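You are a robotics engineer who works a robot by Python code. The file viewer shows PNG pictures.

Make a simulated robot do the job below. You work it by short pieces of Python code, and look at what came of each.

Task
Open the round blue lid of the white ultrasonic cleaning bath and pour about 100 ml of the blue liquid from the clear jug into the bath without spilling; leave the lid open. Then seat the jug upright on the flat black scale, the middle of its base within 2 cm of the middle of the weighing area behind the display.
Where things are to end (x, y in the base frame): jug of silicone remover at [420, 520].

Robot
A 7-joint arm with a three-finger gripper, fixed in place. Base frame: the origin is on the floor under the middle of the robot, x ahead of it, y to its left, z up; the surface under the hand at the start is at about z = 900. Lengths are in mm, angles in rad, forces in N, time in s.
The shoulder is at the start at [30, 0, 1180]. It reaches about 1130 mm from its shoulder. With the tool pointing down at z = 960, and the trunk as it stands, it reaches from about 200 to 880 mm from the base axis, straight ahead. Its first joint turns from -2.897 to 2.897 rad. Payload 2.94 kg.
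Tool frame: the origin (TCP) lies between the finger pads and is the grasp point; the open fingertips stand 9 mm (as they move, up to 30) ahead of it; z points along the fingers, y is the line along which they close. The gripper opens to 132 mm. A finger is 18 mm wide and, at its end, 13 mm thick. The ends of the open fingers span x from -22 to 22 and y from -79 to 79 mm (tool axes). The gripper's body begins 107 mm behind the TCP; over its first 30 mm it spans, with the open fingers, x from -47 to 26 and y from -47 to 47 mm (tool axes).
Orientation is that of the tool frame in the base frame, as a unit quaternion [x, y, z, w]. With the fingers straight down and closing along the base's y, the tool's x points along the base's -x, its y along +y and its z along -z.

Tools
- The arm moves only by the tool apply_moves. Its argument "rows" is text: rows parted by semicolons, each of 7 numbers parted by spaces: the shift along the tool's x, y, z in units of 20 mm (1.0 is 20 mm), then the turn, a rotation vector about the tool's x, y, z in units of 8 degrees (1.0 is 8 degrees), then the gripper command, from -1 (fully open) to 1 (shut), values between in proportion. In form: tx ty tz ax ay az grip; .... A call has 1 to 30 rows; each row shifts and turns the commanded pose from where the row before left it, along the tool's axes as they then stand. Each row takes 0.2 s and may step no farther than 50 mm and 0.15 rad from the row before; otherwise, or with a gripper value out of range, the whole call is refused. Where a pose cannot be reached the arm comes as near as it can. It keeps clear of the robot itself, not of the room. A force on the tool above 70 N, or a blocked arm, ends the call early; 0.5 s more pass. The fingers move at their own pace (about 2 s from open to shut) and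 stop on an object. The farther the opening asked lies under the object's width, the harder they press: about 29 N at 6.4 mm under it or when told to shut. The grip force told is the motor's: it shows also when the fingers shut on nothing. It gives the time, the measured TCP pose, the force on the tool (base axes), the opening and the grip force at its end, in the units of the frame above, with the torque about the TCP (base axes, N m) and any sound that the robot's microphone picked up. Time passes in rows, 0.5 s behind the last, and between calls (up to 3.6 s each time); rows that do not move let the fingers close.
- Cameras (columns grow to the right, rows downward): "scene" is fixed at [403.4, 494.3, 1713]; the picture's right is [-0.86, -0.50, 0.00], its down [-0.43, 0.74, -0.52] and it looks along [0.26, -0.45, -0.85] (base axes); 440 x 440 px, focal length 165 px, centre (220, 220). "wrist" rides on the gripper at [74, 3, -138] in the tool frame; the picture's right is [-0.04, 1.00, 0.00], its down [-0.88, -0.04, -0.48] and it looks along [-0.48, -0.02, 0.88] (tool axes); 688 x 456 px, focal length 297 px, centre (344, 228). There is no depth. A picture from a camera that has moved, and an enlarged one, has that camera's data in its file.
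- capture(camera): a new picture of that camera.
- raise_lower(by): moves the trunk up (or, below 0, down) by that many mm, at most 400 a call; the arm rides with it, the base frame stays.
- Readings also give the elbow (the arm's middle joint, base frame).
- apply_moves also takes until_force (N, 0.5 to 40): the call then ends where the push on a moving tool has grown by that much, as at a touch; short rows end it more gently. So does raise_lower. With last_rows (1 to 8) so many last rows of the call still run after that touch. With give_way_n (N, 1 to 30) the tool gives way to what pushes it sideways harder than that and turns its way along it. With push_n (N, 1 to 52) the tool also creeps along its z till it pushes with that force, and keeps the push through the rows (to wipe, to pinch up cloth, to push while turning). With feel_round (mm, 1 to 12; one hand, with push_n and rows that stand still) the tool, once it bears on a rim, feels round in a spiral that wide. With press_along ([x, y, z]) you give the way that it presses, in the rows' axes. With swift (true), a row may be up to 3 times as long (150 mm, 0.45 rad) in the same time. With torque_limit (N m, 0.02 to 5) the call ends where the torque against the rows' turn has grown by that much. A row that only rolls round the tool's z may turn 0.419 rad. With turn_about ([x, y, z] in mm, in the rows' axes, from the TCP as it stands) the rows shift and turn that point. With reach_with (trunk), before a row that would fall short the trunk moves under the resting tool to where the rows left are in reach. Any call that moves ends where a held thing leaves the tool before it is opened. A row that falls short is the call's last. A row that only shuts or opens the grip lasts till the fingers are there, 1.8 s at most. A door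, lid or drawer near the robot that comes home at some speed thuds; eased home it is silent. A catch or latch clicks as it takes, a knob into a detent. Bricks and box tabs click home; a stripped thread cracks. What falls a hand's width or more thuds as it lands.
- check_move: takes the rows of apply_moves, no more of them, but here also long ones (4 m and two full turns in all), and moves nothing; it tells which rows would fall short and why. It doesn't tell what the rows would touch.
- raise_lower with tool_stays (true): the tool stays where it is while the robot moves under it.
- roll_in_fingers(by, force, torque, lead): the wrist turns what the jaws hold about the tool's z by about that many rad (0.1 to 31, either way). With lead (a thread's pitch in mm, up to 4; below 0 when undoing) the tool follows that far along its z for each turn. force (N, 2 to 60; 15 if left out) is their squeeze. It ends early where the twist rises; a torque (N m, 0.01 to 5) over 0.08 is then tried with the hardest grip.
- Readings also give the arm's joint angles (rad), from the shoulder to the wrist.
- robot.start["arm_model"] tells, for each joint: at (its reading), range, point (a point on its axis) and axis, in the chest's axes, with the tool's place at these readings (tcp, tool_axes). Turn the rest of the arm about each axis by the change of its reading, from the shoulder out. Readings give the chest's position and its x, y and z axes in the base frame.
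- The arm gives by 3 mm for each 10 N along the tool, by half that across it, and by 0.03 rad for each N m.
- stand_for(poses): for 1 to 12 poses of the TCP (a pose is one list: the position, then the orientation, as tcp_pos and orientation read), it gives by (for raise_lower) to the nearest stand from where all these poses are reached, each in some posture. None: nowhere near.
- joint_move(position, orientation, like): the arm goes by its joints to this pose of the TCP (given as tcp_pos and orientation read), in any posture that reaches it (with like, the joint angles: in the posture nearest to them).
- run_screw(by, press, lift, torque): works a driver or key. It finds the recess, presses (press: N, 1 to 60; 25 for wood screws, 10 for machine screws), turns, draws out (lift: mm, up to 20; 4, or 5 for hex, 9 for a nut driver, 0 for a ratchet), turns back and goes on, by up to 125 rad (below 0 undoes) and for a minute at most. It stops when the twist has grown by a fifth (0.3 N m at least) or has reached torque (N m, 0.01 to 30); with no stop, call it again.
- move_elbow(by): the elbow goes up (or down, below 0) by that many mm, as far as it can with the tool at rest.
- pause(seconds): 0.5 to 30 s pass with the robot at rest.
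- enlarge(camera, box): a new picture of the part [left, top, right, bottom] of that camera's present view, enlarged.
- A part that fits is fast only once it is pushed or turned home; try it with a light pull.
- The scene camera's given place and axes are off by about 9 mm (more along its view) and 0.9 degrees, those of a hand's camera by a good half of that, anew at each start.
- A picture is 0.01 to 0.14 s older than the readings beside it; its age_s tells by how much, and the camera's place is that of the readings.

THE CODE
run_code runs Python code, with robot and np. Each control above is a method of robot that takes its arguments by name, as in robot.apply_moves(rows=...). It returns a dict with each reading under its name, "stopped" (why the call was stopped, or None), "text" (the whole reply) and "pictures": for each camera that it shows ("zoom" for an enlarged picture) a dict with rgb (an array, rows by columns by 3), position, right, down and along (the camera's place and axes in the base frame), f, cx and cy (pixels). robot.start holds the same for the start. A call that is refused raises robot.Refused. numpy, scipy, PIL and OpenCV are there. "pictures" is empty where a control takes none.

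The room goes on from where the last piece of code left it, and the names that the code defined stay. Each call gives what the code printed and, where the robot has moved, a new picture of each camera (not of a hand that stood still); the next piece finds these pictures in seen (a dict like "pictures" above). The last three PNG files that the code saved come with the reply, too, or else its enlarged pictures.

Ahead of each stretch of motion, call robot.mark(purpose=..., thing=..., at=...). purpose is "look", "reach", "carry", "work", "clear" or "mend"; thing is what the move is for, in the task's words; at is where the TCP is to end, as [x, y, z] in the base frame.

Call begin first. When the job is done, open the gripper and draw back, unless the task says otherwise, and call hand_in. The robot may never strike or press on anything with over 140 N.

Request:
begin()

```text
The code runs in /workdir/runs/start0.
clock: 0.0
tcp_pos: [650.2, -2.6, 1344.8]
orientation: [0.001, 1.0, -0.001, -0.001]
force: [-0.3, 0.6, -0.4]
ft_torque: [0.0, -0.04, -0.01]
grip_width: 131.9
finger_force: 0.0
joint angles: [0.005, 0.304, 0.134, 1.138, 0.0, 1.56, -0.005]
elbow: [228.9, -3.1, 1576.6]
trunk travel left (down, up): [-244.0, 296.0]
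chest position: [5.1, 0.6, 1178.4]
chest axes: [[1.0, 0.0, -0.0049], [0.0, 1.0, -0.0009], [0.0049, 0.0009, 1.0]]
at 0 s; pictures: scene, wrist
```

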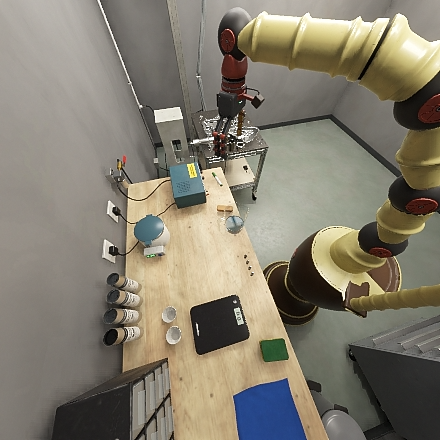

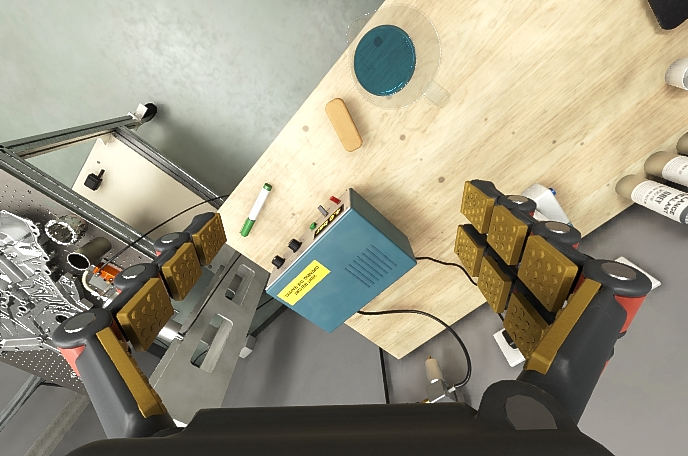

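```python
from PIL import Image
import json
print({k:v for k,v in robot.start.items() if k not in('pictures',)})
for c,p in robot.start['pictures'].items():
    print(c,{k:v for k,v in p.items() if k!='rgb'})
z1=robot.enlarge(camera='scene',box=[115,195,190,270])
z2=robot.enlarge(camera='scene',box=[197,187,272,262])
z3=robot.enlarge(camera='scene',box=[180,280,260,360])
for z in (z1,z2,z3):
    print({k:v for k,v in z['pictures']['zoom'].items() if k!='rgb'}, z['pictures']['zoom']['rgb'].shape)
```

```text
{'stopped': None, 'text': 'clock: 0.0\ntcp_pos: [650.2, -2.6, 1344.8]\norientation: [0.001, 1.0, -0.001, -0.001]\nforce: [-0.3, 0.6, -0.4]\nft_torque: [0.0, -0.04, -0.01]\ngrip_width: 131.9\nfinger_force: 0.0\njoint angles: [0.005, 0.304, 0.134, 1.138, 0.0, 1.56, -0.005]\nelbow: [228.9, -3.1, 1576.6]\ntrunk travel left (down, up): [-244.0, 296.0]\nchest position: [5.1, 0.6, 1178.4]\nchest axes: [[1.0, 0.0, -0.0049], [0.0, 1.0, -0.0009], [0.0049, 0.0009, 1.0]]', 'clock': 0.0, 'tcp_pos': [650.2, -2.6, 1344.8], 'orientation': [0.001, 1.0, -0.001, -0.001], 'force': [-0.3, 0.6, -0.4], 'ft_torque': [0.0, -0.04, -0.01], 'grip_width': 131.9, 'finger_force': 0.0, 'joint angles': [0.005, 0.304, 0.134, 1.138, 0.0, 1.56, -0.005], 'elbow': [228.9, -3.1, 1576.6], 'trunk travel left (down, up)': [-244.0, 296.0], 'chest position': [5.1, 0.6, 1178.4], 'chest axes': [[1.0, 0.0, -0.0049], [0.0, 1.0, -0.0009], [0.0049, 0.0009, 1.0]], 'arm_model': {'at': [0.00576, 0.30386, 0.13387, 1.13883, 0.0, 1.5612, -0.00576], 'range': [[-2.86234, 2.86234], [-1.46608, 2.05949], [-0.45379, 1.65806], [0.03491, 2.56563], [-2.86234, 2.86234], [-2.00713, 2.00713], [-3.00197, 3.00197]], 'point': [[25.1, -1.0, -176.8], [24.3, -1.1, 1.2], [90.1, -1.7, 214.9], [221.6, -2.7, 400.4], [353.8, -3.5, 441.9], [634.5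, -5.1, 441.6], [635.1, -5.0, 371.6]], 'axis': [[0.0049, 0.0009, -1.0], [0.0058, 1.0, 0.001], [0.0058, 1.0, 0.001], [0.0058, 1.0, 0.001], [1.0, -0.0058, -0.0009], [0.0058, 1.0, 0.0009], [0.0088, 0.0009, -1.0]], 'slides': [False, False, False, False, False, False, False], 'tcp': [636.8, -4.9, 173.7], 'tool_axes': [[-1.0, 0.0, -0.0088], [0.0, 1.0, 0.0009], [0.0088, 0.0009, -1.0]]}}
scene {'position': array([ 403.4,  494.3, 1713. ]), 'right': array([-0.8638, -0.5039,  0.    ]), 'down': array([-0.4299,  0.7369, -0.5216]), 'along': array([ 0.2629, -0.4506, -0.8532]), 'f': 164.7, 'cx': 220.0, 'cy': 220.0, 'age_s': 0.026}
wrist {'position': array([5.7640e+02, 6.0000e-01, 1.4827e+03]), 'right': array([ 0.0421,  0.9991, -0.0013]), 'down': array([ 0.8797, -0.0364,  0.474 ]), 'along': array([ 0.4735, -0.0211, -0.8805]), 'f': 296.6, 'cx': 344.0, 'cy': 228.0, 'age_s': 0.046}
{'position': array([ 403.4,  494.3, 1713. ]), 'right': array([-0.8638, -0.5039,  0.    ]), 'down': array([-0.4299,  0.7369, -0.5216]), 'along': array([ 0.2629, -0.4506, -0.8532]), 'f': 966.4, 'cx': 616.0, 'cy': 146.7, 'age_s': 0.026} (440, 440, 3)
{'position': array([ 403.4,  494.3, 1713. ]), 'right': array([-0.8638, -0.5039,  0.    ]), 'down': array([-0.4299,  0.7369, -0.5216]), 'along': array([ 0.2629, -0.4506, -0.8532]), 'f': 966.4, 'cx': 134.9, 'cy': 193.6, 'age_s': 0.026} (440, 440, 3)
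{'position': array([ 403.4,  494.3, 1713. ]), 'right': array([-0.8638, -0.5039,  0.    ]), 'down': array([-0.4299,  0.7369, -0.5216]), 'along': array([ 0.2629, -0.4506, -0.8532]), 'f': 906.0, 'cx': 220.0, 'cy': -330.0, 'age_s': 0.026} (440, 440, 3)
at 0 s; pictures: 002_zoom.png, 003_zoom.png, 004_zoom.png
```

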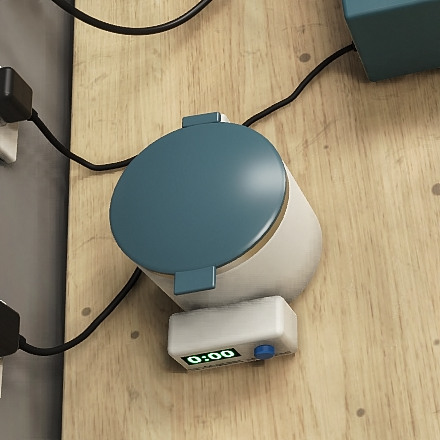

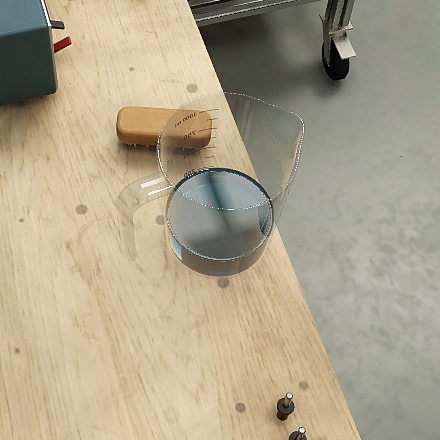

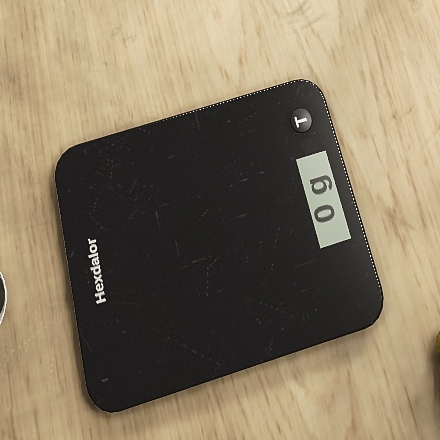

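```python
import cv2
from scipy.spatial.transform import Rotation as R
np.set_printoptions(precision=2,suppress=True)
def ray(p,u,v):
    d=p['along']+p['right']*(u-p['cx'])/p['f']+p['down']*(v-p['cy'])/p['f']
    return np.array(p['position'],float),d/np.linalg.norm(d)
def onz(p,u,v,z):
    o,d=ray(p,u,v); return o+d*(z-o[2])/d[2]
def proj(p,P):
    q=np.asarray(P,float)-p['position']; w=q@p['along']
    return np.stack([p['cx']+p['f']*(q@p['right'])/w,p['cy']+p['f']*(q@p['down'])/w],-1)
def tri(*obs):
    A=np.zeros((3,3));b=np.zeros(3);rs=[]
    for p,u,v in obs:
        o,d=ray(p,u,v);M=np.eye(3)-np.outer(d,d);A+=M;b+=M@o;rs.append((o,M))
    X=np.linalg.solve(A,b)
    return X,[round(float(np.linalg.norm(M@(X-o))),1) for o,M in rs]
def zoom(c,box): return robot.enlarge(camera=c,box=box)['pictures']['zoom']
def save(p,name,s=2,grid=0):
    im=cv2.resize(p['rgb'] if isinstance(p,dict) else p,None,fx=s,fy=s,interpolation=cv2.INTER_CUBIC)
    if grid:
        im=im.copy()
        H,W=im.shape[:2]
        for x in range(0,W//s,grid):
            cv2.line(im,(x*s,0),(x*s,8),(255,0,0),1);cv2.putText(im,str(x),(x*s,20),0,0.4,(255,0,0),1)
        for y in range(0,H//s,grid):
            cv2.line(im,(0,y*s),(8,y*s),(255,0,0),1);cv2.putText(im,str(y),(10,y*s+4),0,0.4,(255,0,0),1)
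    Image.fromarray(im).save(name)
S0=robot.start['pictures']['scene'];W0=robot.start['pictures']['wrist']
Sb=z1['pictures']['zoom'];Sj=z2['pictures']['zoom'];Ss=z3['pictures']['zoom']
Wj=zoom('wrist',[310,0,480,130])
Wb=zoom('wrist',[480,140,688,280])
print(Wj['rgb'].shape,Wb['rgb'].shape)
save(Wj,'a.png',2,50);save(Sj,'b.png',2,50);save(Sb,'c.png',2,50)
```

```text
(456, 688, 3) (456, 688, 3)
at 0 s; pictures: a.png, b.png, c.png
```

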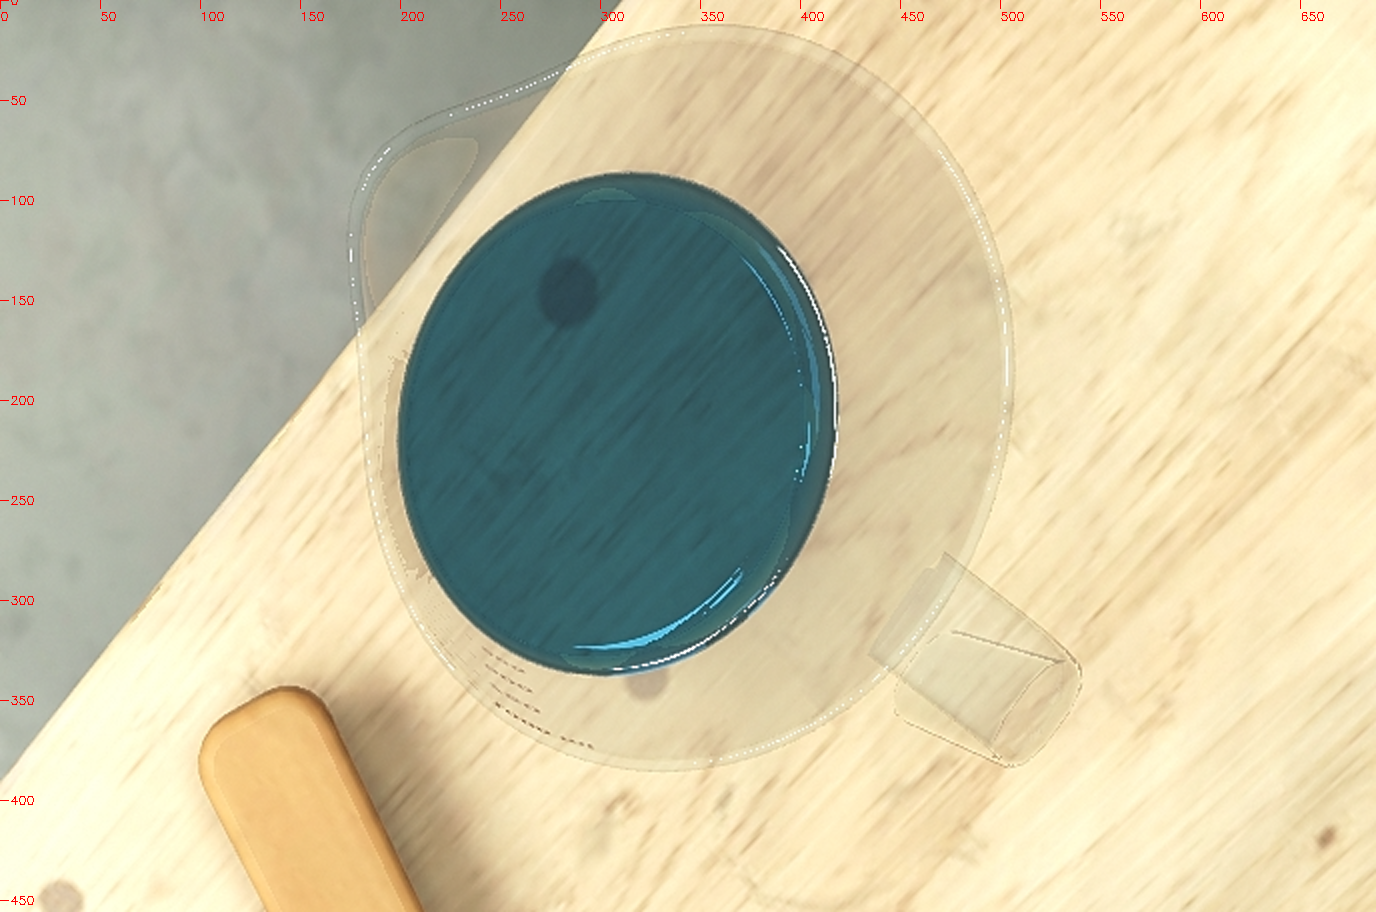

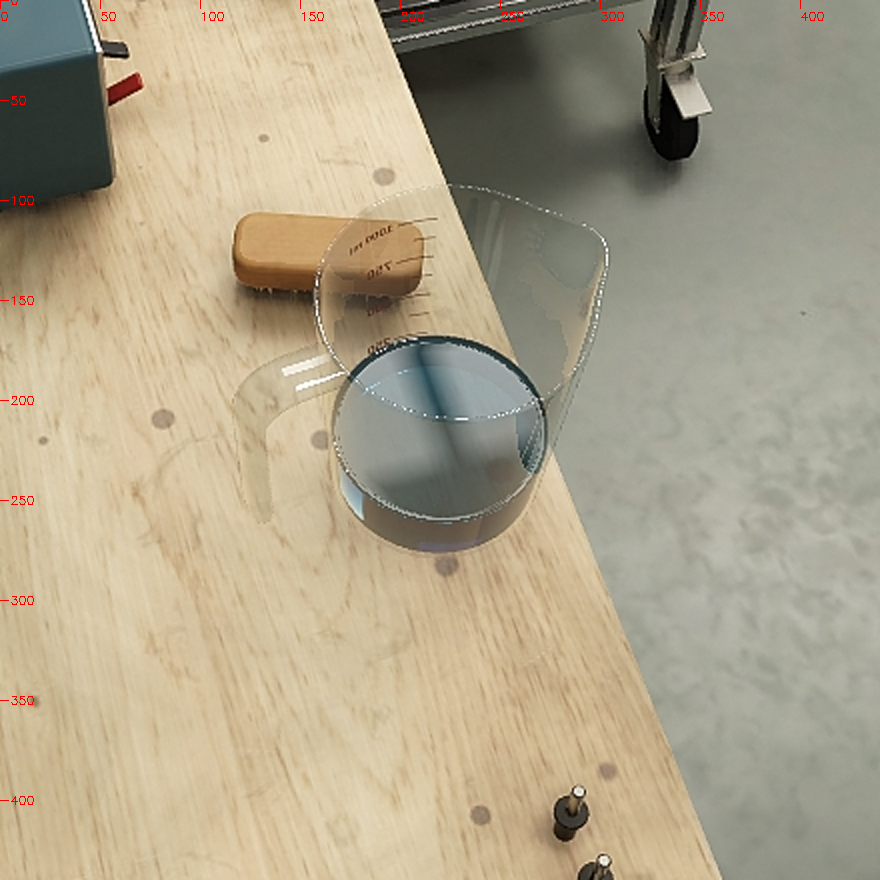

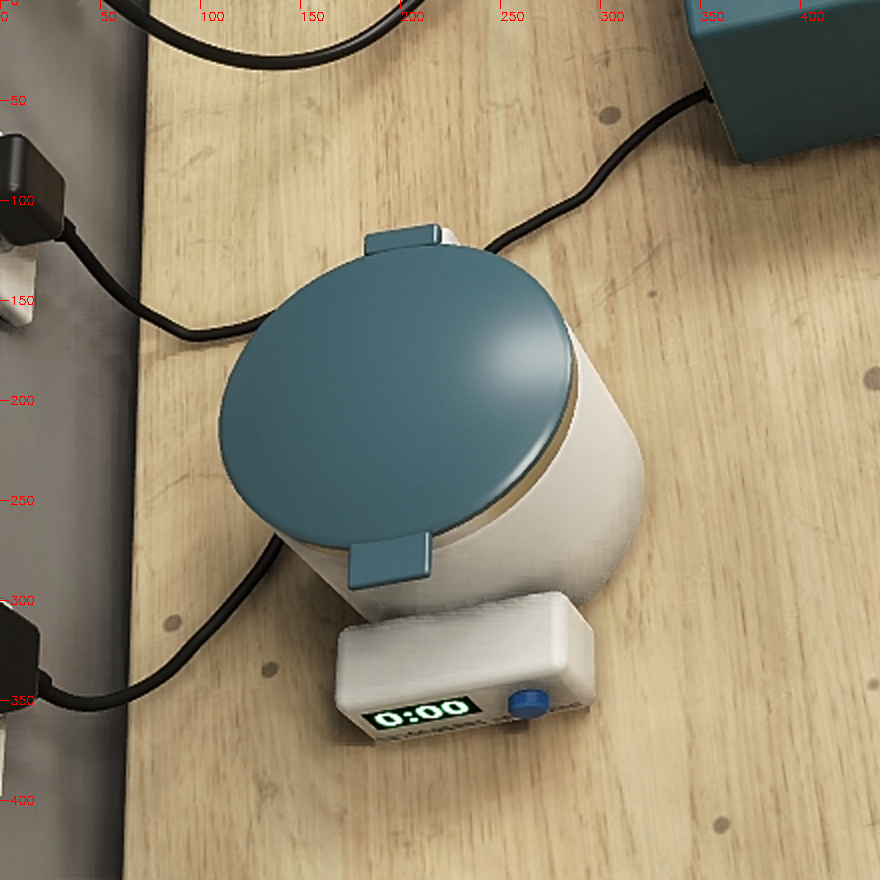

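```python
def topdown(ps,z,x0,x1,y0,y1,res=1.0):
    xs=np.arange(x1,x0,-res);ys=np.arange(y1,y0,-res)   # rows: x decreasing ; cols: y decreasing
    X,Y=np.meshgrid(xs,ys,indexing='ij');P=np.stack([X,Y,np.full_like(X,z)],-1)
    out=np.zeros(X.shape+(3,),np.uint8)
    for p in ps:
        uv=proj(p,P).astype(np.float32)
        H,W=p['rgb'].shape[:2]
        w=(P-p['position'])@p['along']
        m=(uv[...,0]>1)&(uv[...,0]<W-1)&(uv[...,1]>1)&(uv[...,1]<H-1)&(w>0)
        im=cv2.remap(p['rgb'],uv[...,0]-0.5,uv[...,1]-0.5,cv2.INTER_LINEAR)
        out[m]=im[m]
    out=out.copy()
    for x in range(int(np.ceil(x0/50)*50),int(x1),50):
        r=int((x1-x)/res);cv2.line(out,(0,r),(8,r),(255,0,0));cv2.putText(out,str(x),(10,r+4),0,0.4,(255,0,0))
    for y in range(int(np.ceil(y0/50)*50),int(y1),50):
        c=int((y1-y)/res);cv2.line(out,(c,0),(c,8),(255,0,0));cv2.putText(out,str(y),(c-10,20),0,0.4,(255,0,0))
    return out
Stiles=[S0]+[zoom('scene',[x,y,x+110,y+110]) for x in (100,200) for y in (140,240,330)]
Wtiles=[W0]+[zoom('wrist',[x,y,x+258,y+171]) for x in (200,430) for y in (0,160)]
Image.fromarray(topdown(Stiles,900,150,1150,-300,800)).save('a.png')
Image.fromarray(topdown(Wtiles,900,150,1150,-300,800)).save('b.png')
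save(Wb,'c.png',2,50)
```

```text
at 0 s; pictures: a.png, b.png, c.png
```

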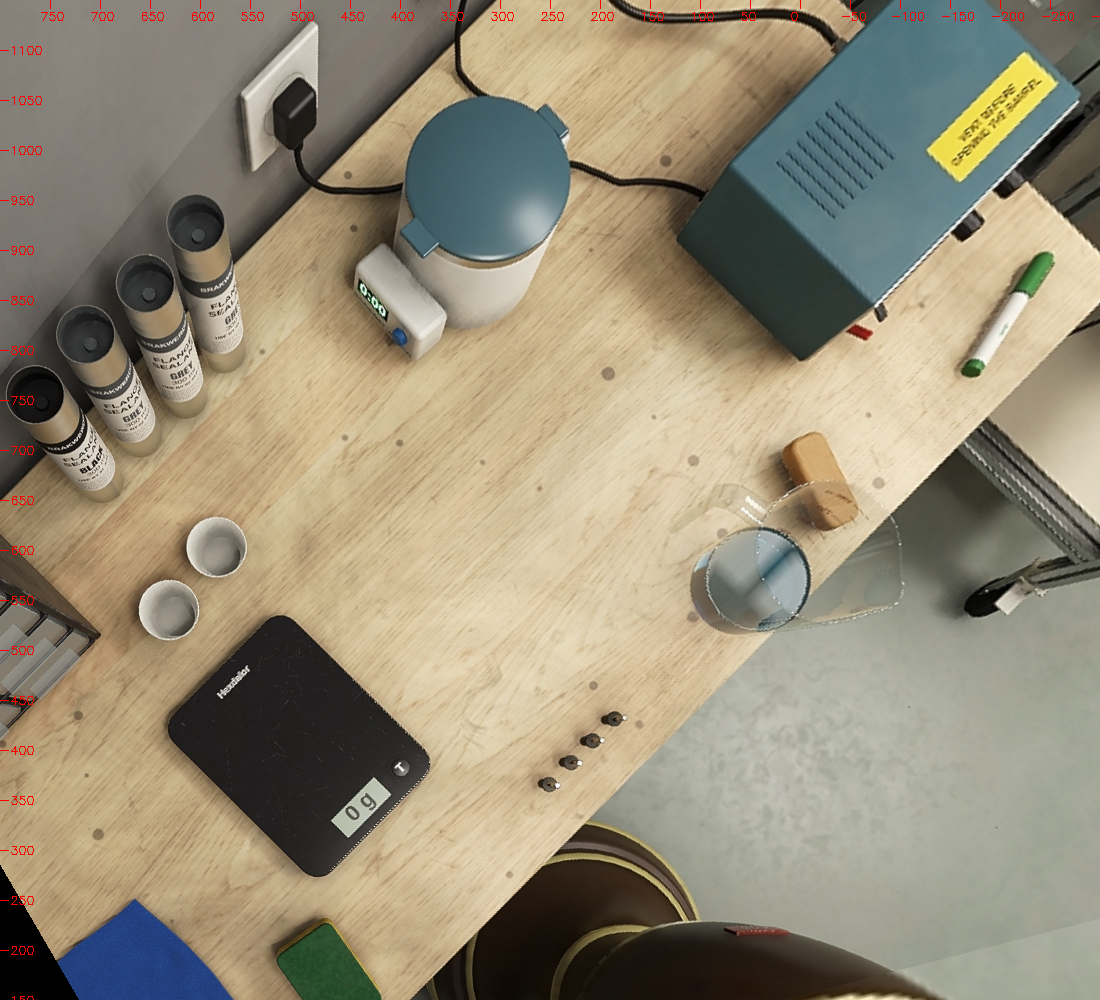

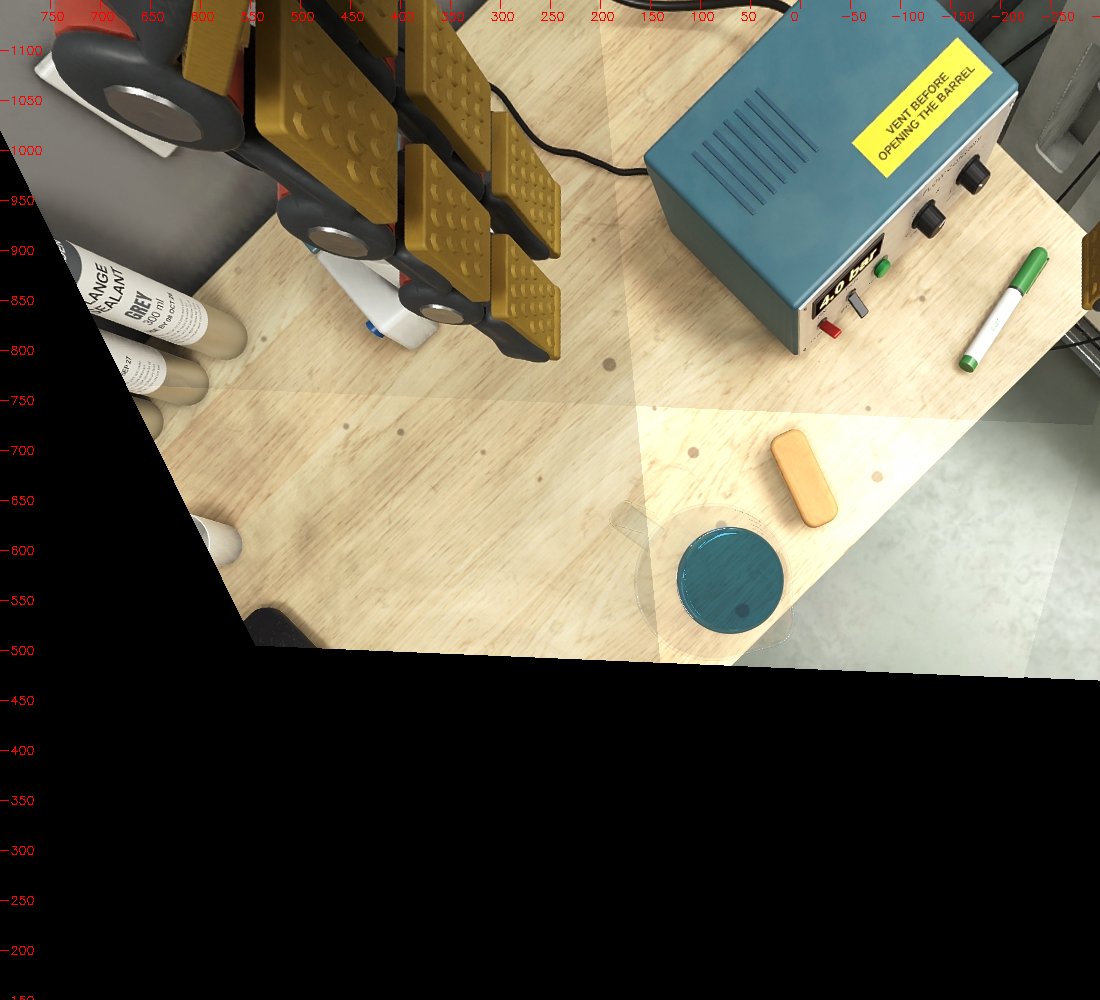

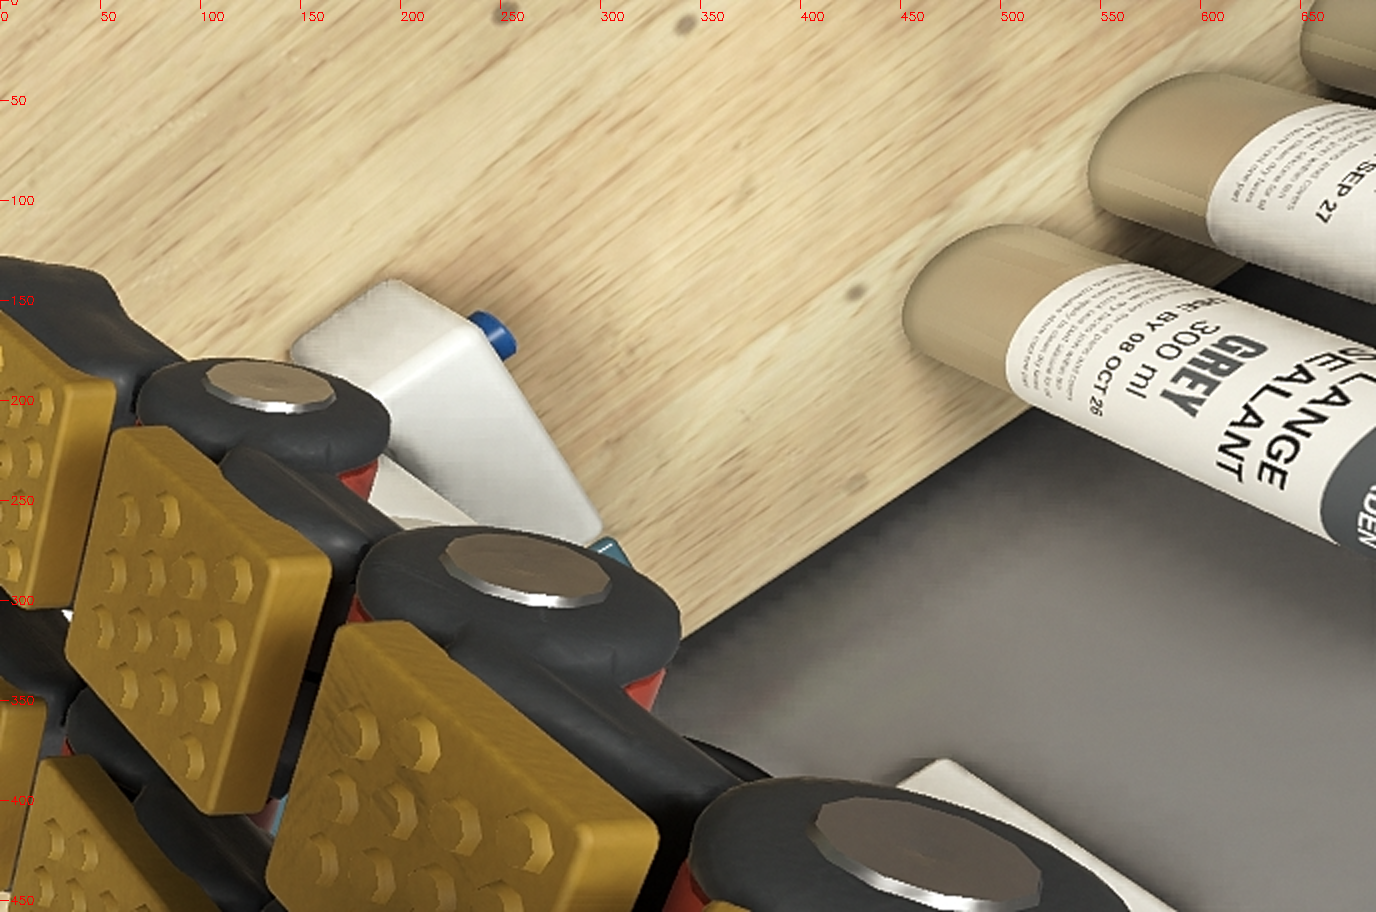

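```python
Sg=zoom('scene',[195,75,280,160])
save(Sg,'a.png',2,50)
Sm=zoom('scene',[220,200,252,236])
save(Sm,'b.png',2,50)
save(W0,'c.png',2,50)
```

```text
at 0 s; pictures: a.png, b.png, c.png
```

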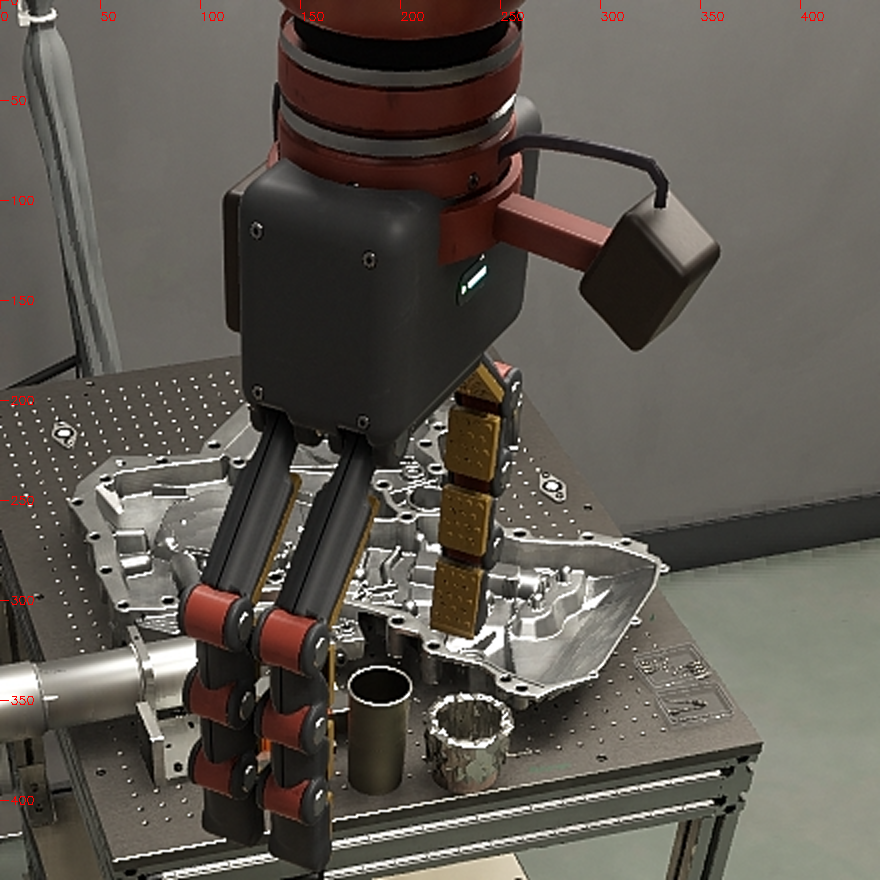

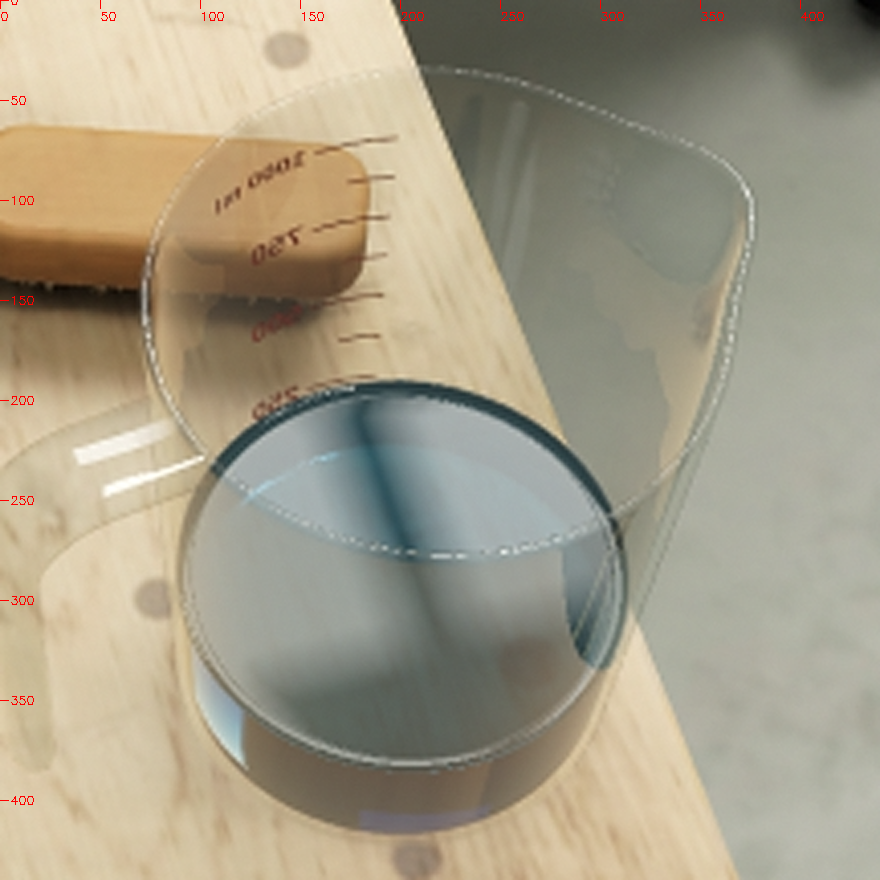

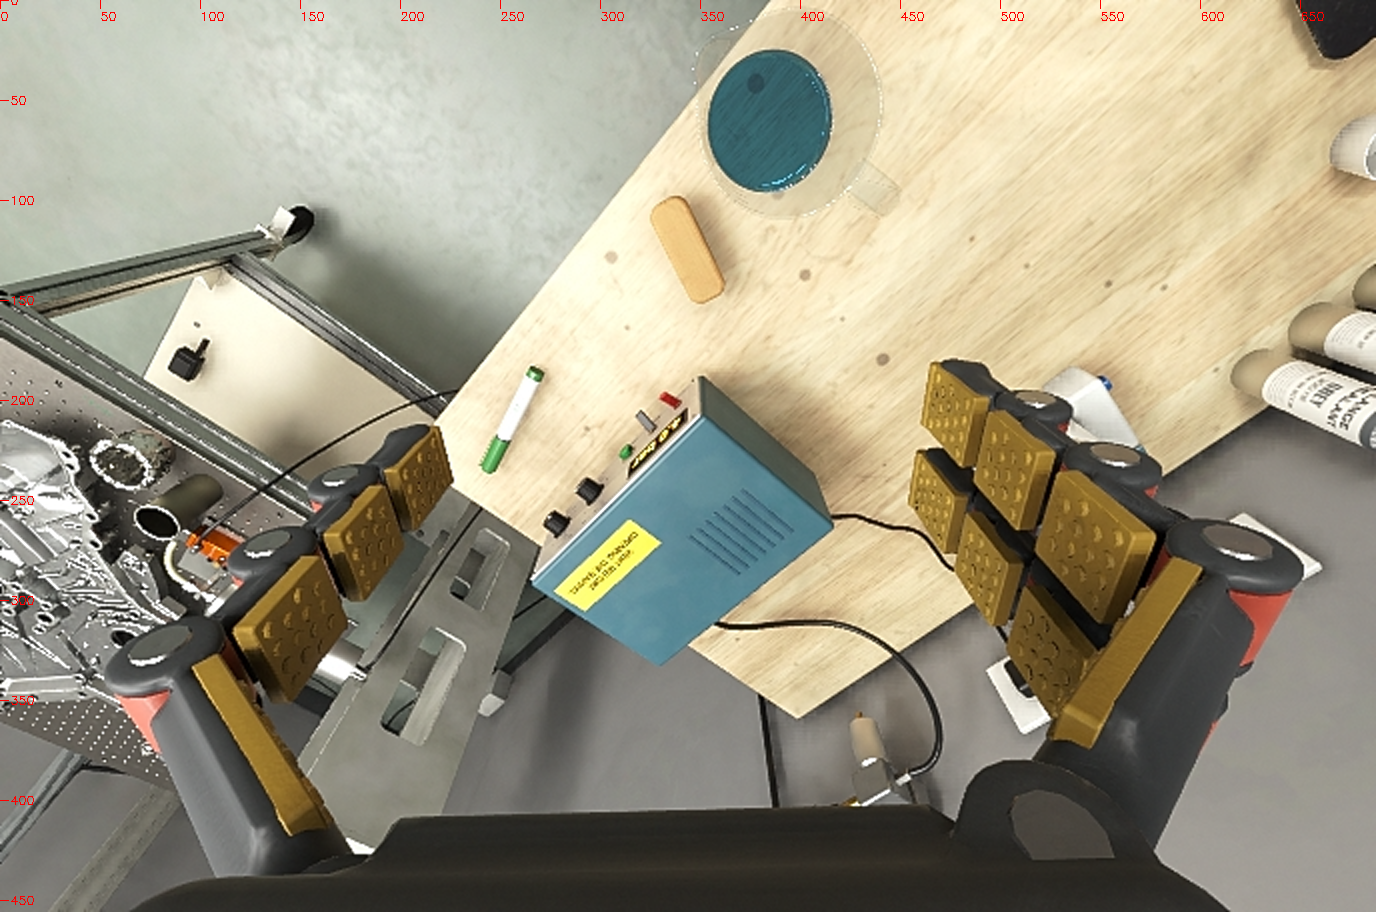

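```python
from scipy.optimize import least_squares
st=robot.start
def pose(r): return np.array(r['tcp_pos'],float),R.from_quat(r['orientation']).as_matrix()
T0=pose(st)
# knots in topdown (col,row) -> base
def td2b(c,r): return np.array([1150-r,800-c,900.])
A=topdown(Stiles,900,150,1150,-300,800);B=topdown(Wtiles,900,150,1150,-300,800)
def cen(im,c,r,w=9):
    g=im[r-w:r+w+1,c-w:c+w+1].astype(float).mean(2);g=cv2.GaussianBlur(g,(0,0),1)
    d=np.percentile(g,75)-g; d=np.clip(d-0.5*d.max(),0,None)
    yy,xx=np.mgrid[-w:w+1,-w:w+1]
    return c+(d*xx).sum()/d.sum(), r+(d*yy).sum()/d.sum()
kn=[((608,373),(609,364)),((693,461),(693,452)),((878,483),(877,476)),((399,443),(400,432)),((345,438),(346,426)),((482,462),(483,452)),((539,488),(539,479)),((868,414),(868,408)),((262,351),(264,339)),((924,302),(923,298))]
KN=[]
for a,b in kn:
    Pa=td2b(*cen(A,*a));Pb=td2b(*cen(B,*b));KN.append((proj(S0,Pa),proj(W0,Pb),(Pa+Pb)/2));print(Pa,Pb-Pa)
def tool2b(T,p): return T[0]+np.asarray(p,float)@T[1].T
tips=[[9,-66,9],[-9,-66,9],[22,66,9],[4,66,9],[-4,66,9],[-22,66,9]]
print(proj(W0,tool2b(T0,tips))*2);print(proj(Sg,tool2b(T0,tips))*2)
Wf1=zoom('wrist',[150,195,270,275]);Wf2=zoom('wrist',[410,170,560,270])
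for n,p in (('a.png',Wf1),('b.png',Wf2)):
    im=cv2.resize(p['rgb'],None,fx=2,fy=2)
    for u in proj(p,tool2b(T0,tips))*2: cv2.circle(im,(int(u[0]),int(u[1])),4,(255,0,0),1)
    Image.fromarray(im).save(n)
```

```text
[776.94 192.42 900.  ] [ 9.08 -1.18  0.  ]
[689.49 106.88 900.  ] [8.17 0.15 0.  ]
[667.23 -78.15 900.  ] [6.32 1.42 0.  ]
[707.39 400.77 900.  ] [10.92 -1.07  0.  ]
[712.7  455.53 900.  ] [11.4  -1.24  0.  ]
[688.09 317.84 900.  ] [10.09 -0.66  0.  ]
[661.83 260.82 900.  ] [ 9.45 -0.22  0.  ]
[735.41 -68.22 900.  ] [6.53 0.49 0.  ]
[798.73 538.26 900.  ] [12.75 -1.74  0.  ]
[ 845.38 -121.12  900.  ] [ 6.5  -0.58  0.  ]
[[444.43 418.6 ]
 [459.22 475.74]
 [941.11 353.85]
 [930.34 417.47]
 [925.91 443.63]
 [916.65 498.3 ]]
[[468.33 644.79]
 [425.55 630.6 ]
 [326.51 856.59]
 [280.29 839.13]
 [259.98 831.46]
 [214.85 814.4 ]]
at 0 s; pictures: a.png, b.png
```

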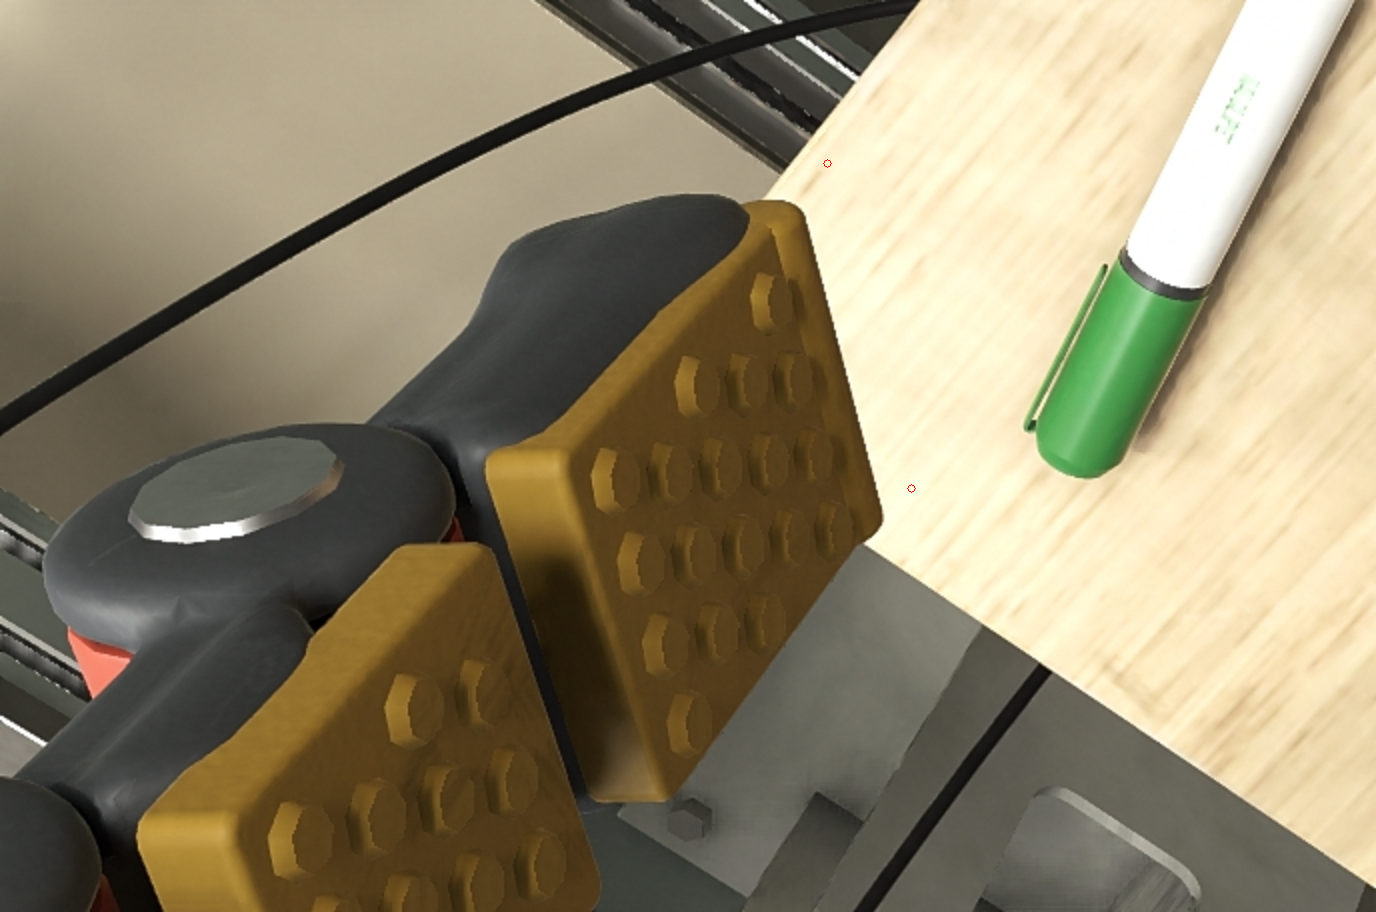

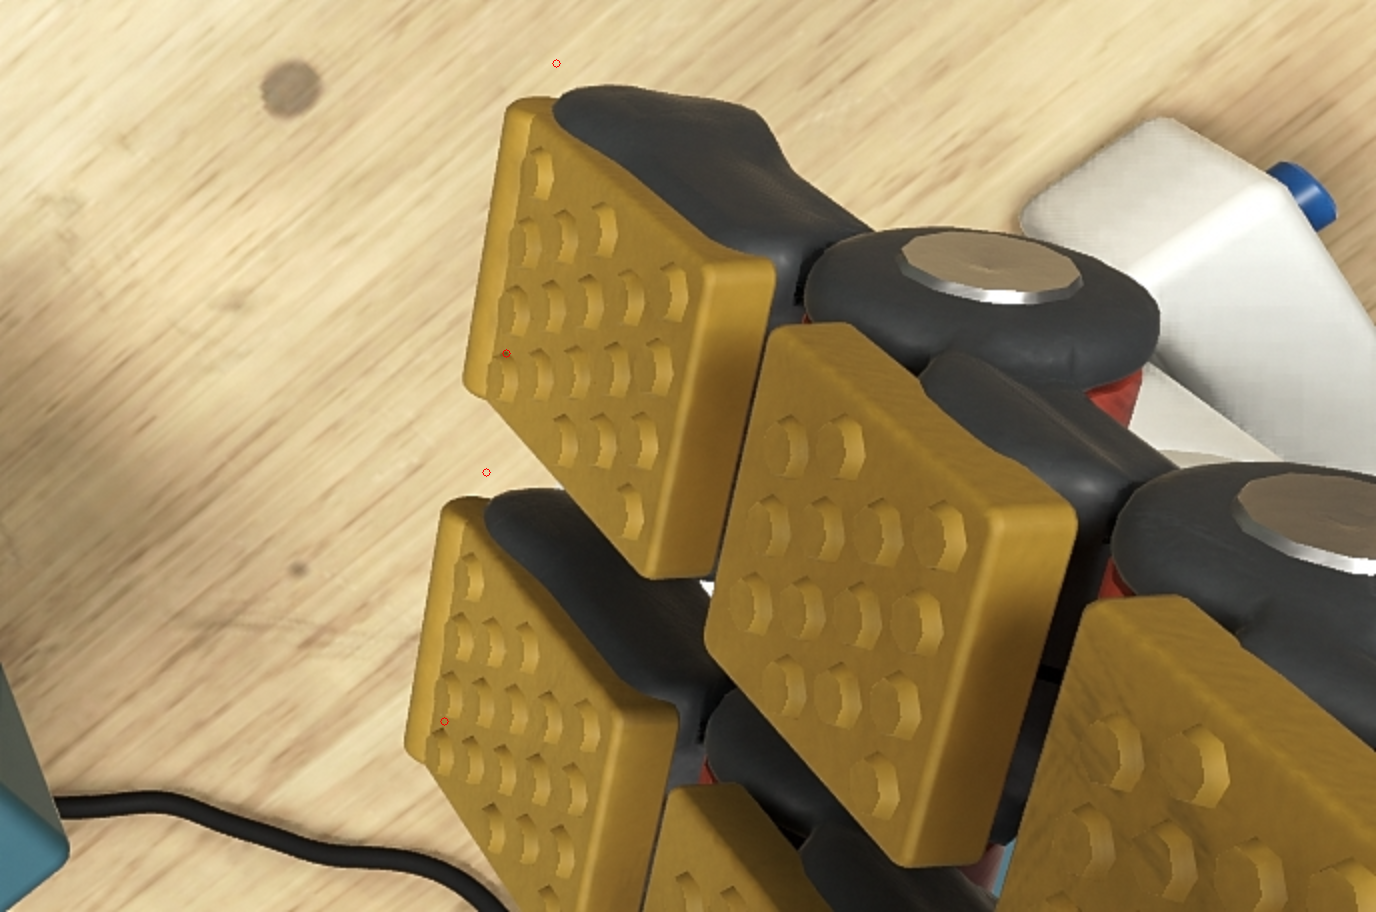

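```python
def corr(p,c):
    M=np.stack([p['right'],p['down'],p['along']],1)
    U,_,Vt=np.linalg.svd(M);M=U@Vt
    M2=M@R.from_rotvec(c[:3]).as_matrix()
    q=dict(p);q['position']=np.array(p['position'])+M@c[3:];q['right'],q['down'],q['along']=M2.T
    return q
FIX=[('w',Wf1,[9,-66,9],(802/2,200/2),5),('w',Wf1,[-9,-66,9],(886/2,530/2),5),
('w',Wf2,[22,66,9],(508/2,98/2),4),('w',Wf2,[4,66,9],(461/2,392/2),4),('w',Wf2,[-4,66,9],(444/2,498/2),6),('w',Wf2,[-22,66,9],(403/2,753/2),4),
('s',Sg,[9,-66,9],(471/2,639/2),2),('s',Sg,[-9,-66,9],(430/2,627/2),2)]
FIX=[(k,p,tool2b(T0,P),np.array(uv),s) for k,p,P,uv,s in FIX]
TAB=[[('s',S0,a,0.2),('w',W0,b,0.4)] for a,b,_ in KN]
def BA():
    def res(x):
        C={'s':x[:6],'w':x[6:12]};zt=x[12]
        r=[x[:3]/np.radians(0.55),x[3:6]/np.array([5,5,8]),x[6:9]/np.radians(0.35),x[9:12]/3,[(zt-900)/4]]
        cache={}
        def cp(k,p):
            if id(p) not in cache: cache[id(p)]=corr(p,C[k])
            return cache[id(p)]
        for k,p,P,uv,s in FIX: r.append((proj(cp(k,p),P)-uv)/s)
        for ob in TAB:
            P=np.mean([onz(cp(k,p),*uv,zt) for k,p,uv,s in ob],0)
            for k,p,uv,s in ob: r.append((proj(cp(k,p),P)-uv)/s)
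        return np.concatenate(r)
    s=least_squares(res,np.r_[np.zeros(12),900],x_scale=np.r_[[.01]*3,[5]*3,[.01]*3,[5]*3,5],loss='soft_l1')
    sd=np.sqrt(np.diag(np.linalg.inv(s.jac.T@s.jac)))
    x=s.x;print('scene',np.degrees(x[:3]),x[3:6],'wrist',np.degrees(x[6:9]),x[9:12],'zt',x[12],sd[12],'rms',np.sqrt((s.fun**2).mean()))
    return x[:6],x[6:12],x[12]
CS,CW,ZT=BA()
cs=lambda p:corr(p,CS);cw=lambda p:corr(p,CW)
def fitcirc(obs,x0,fixz=None):
    def res(x):
        z=x[2] if fixz is None else fixz
        return np.concatenate([[np.linalg.norm(onz(p,u,v,z)[:2]-x[:2])-x[3] for u,v in pts] for p,pts in obs]+[[0 if fixz is None else x[2]-fixz]])
    s=least_squares(res,x0);return s.x,np.sqrt((s.fun**2).mean())
rimW=np.array([(720,24),(850,57),(945,148),(1000,260),(1014,360),(995,490),(830,718),(760,757),(670,771),(560,748),(450,672),(390,570)])/2
rimS=np.array([(430,66),(320,79),(225,130),(160,220),(143,310),(165,400),(250,497),(350,542),(450,558),(550,545)])/2
print('rim',fitcirc([(cw(Wj),rimW),(cs(Sm),rimS)],[570,65,1040,58]))
liqW=np.array([(630,171),(740,207),(810,292),(838,400),(815,530),(740,628),(605,676),(490,635),(420,545),(398,430),(430,300),(520,203)])/2
liqS=np.array([(390,380),(500,403),(580,465),(628,580),(590,695),(510,755),(410,772),(300,747),(215,675),(181,570),(215,467),(290,403)])/2
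print('liq',fitcirc([(cw(Wj),liqW),(cs(Sm),liqS)],[570,65,935,50]))
baseS=np.array([(195,705),(240,775),(320,823),(410,838),(500,820),(570,772)])/2
print('base',fitcirc([(cs(Sm),baseS)],[570,65,900,50],ZT))
print('spout',tri((cw(Wj),378/2,152/2),(cs(Sm),745/2,180/2)))
print('handle end',tri((cw(Wj),1040/2,715/2),(cs(Sj),257/2,518/2)))
lidS=np.array([(220,425),(235,365),(275,310),(340,265),(480,250),(540,283),(572,350),(560,425),(515,485),(460,523),(330,546),(270,525),(232,480)])/2
for z in (1000,1010,1020,1030): print(fitcirc([(cs(Sb),lidS)],[885,335,z,70],z))
bS=np.array([(644,480),(638,530),(618,575),(588,608)])/2
print([onz(cs(Sb),*b,ZT+4) for b in bS])
print('tab corner',tri((cw(Wb),611/2,537/2),(cs(Sb),431/2,575/2)))
print('btn',tri((cw(Wb),498/2,333/2),(cs(Sb),529/2,707/2)))
```

```text
scene [-0.07 -0.22  0.53] [-1.64 -0.37  0.53] wrist [ 0.15  0.12 -0.05] [ 1.58 -1.46 -1.71] zt 899.8870628651215 3.4958510554623983 rms 0.2487330215568006
rim (array([ 567.02,   68.19, 1045.06,   59.32]), np.float64(0.29089990317817965))
liq (array([566.78,  68.38, 938.66,  50.16]), np.float64(0.44087206810404284))
base (array([567.01,  65.  , 899.89,  49.94]), np.float64(0.18168927925080558))
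spout (array([ 524.83,   13.03, 1048.81]), [1.1, 1.1])
handle end (array([619.18, 162.66, 961.12]), [8.7, 8.7])
(array([ 908.47,  335.43, 1000.  ,   72.87]), np.float64(0.41514364241425766))
(array([ 901.41,  337.66, 1010.  ,   71.85]), np.float64(0.4093190493174078))
(array([ 894.35,  339.89, 1020.  ,   70.83]), np.float64(0.40349445622053937))
(array([ 887.28,  342.13, 1030.  ,   69.8 ]), np.float64(0.3976698631236696))
[array([843.43, 293.45, 903.89]), array([829.72, 314.75, 903.89]), array([823.45, 336.66, 903.89]), array([824.93, 355.79, 903.89])]
tab corner (array([ 829.84,  394.55, 1014.64]), [0.1, 0.1])
btn (array([803.3 , 407.46, 931.71]), [0.0, 0.0])
at 0 s; pictures: none, as the robot has not moved
```

```python
Sl=zoom('scene',[128,208,172,252]);save(Sl,'a.png',2,50)
c=cs(Sb)
for n,uv in dict(t1=(431,576),t2=(349,588),t3=(350,544),t4=(431,531),h1=(366,236),h2=(438,225),h3=(366,254),h4=(440,243)).items():
    print(n,onz(c,uv[0]/2,uv[1]/2,1015))
# wall edge, bench front edge
for cr in [(0,500),(490,0),(430,1000),(1100,305)]:
    print(onz(cs(S0),*proj(S0,td2b(*cr)),ZT))
# dispenser top corners / cartridges
def tdtri(a,b): return tri((cs(S0),*proj(S0,td2b(*a))),(cw(W0),*proj(W0,td2b(*b))))
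print('box',tdtri((731,164),(647,160)),tdtri((876,307),(795,311)))
am=st['arm_model'];q0=np.array(am['at']);PT=np.array(am['point']);AX=np.array(am['axis']);AX/=np.linalg.norm(AX,axis=1)[:,None];RNG=np.array(am['range'])
def FK(q,chest=None,allp=False):
    Rm=np.eye(3);t=np.zeros(3);ps=[]
    for i in range(7):
        ps.append(Rm@PT[i]+t)
        Ri=R.from_rotvec(AX[i]*(q[i]-q0[i])).as_matrix()
        t=t+Rm@(PT[i]-Ri@PT[i]);Rm=Rm@Ri
    P=Rm@np.array(am['tcp'])+t;M=Rm@np.array(am['tool_axes']).T
    cp=np.array(st['chest position']) if chest is None else chest;CA=np.array(st['chest axes']).T
    if allp: return np.array([cp+CA@p for p in ps+[P]])
    return cp+CA@P,CA@M
print(FK(q0))
def IK(P,M,qi,chest=None):
    def res(q):
        p,m=FK(q,chest)
        return np.r_[p-P,300*R.from_matrix(m@M.T).as_rotvec(),2*(q-qi)]
    s=least_squares(res,np.clip(qi,RNG[:,0]+1e-3,RNG[:,1]-1e-3),bounds=(RNG[:,0],RNG[:,1]))
    return s.x,np.linalg.norm(s.fun[:6])
def ori(az,pitch,roll):
    a,p=np.radians([az,pitch]);z=np.array([np.cos(a)*np.cos(p),np.sin(a)*np.cos(p),-np.sin(p)]);y=np.array([-np.sin(a),np.cos(a),0]);x=np.cross(y,z)
    return np.stack([x,y,z],1)@R.from_rotvec([0,0,np.radians(roll)]).as_matrix()
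print(ori(0,90,0),ori(42,0,90))
```

```text
t1 [ 829.16  394.92 1015.  ]
t2 [ 853.48  414.58 1015.  ]
t3 [ 866.24  400.5  1015.  ]
t4 [ 842.29  380.41 1015.  ]
h1 [ 962.28  288.85 1015.  ]
h2 [ 939.    269.07 1015.  ]
h3 [ 955.79  295.78 1015.  ]
h4 [ 931.88  275.71 1015.  ]
[659.66 804.24 899.89]
[1159.23  309.36  899.89]
[156.94 376.34 899.89]
[ 846.51 -296.52  899.89]
box (array([ 910.19,  127.51, 1010.09]), [1.4, 1.4]) (array([ 783.86,    6.91, 1015.27]), [0.1, 0.1])
(array([ 642.75,   -4.14, 1348.98]), array([[-1.,  0.,  0.],
       [-0.,  1.,  0.],
       [-0.,  0., -1.]]))
[[-1.  0.  0.]
 [ 0.  1.  0.]
 [-0.  0. -1.]] [[-0.67 -0.    0.74]
 [ 0.74  0.    0.67]
 [-0.    1.    0.  ]]
at 0 s; pictures: a.png
```

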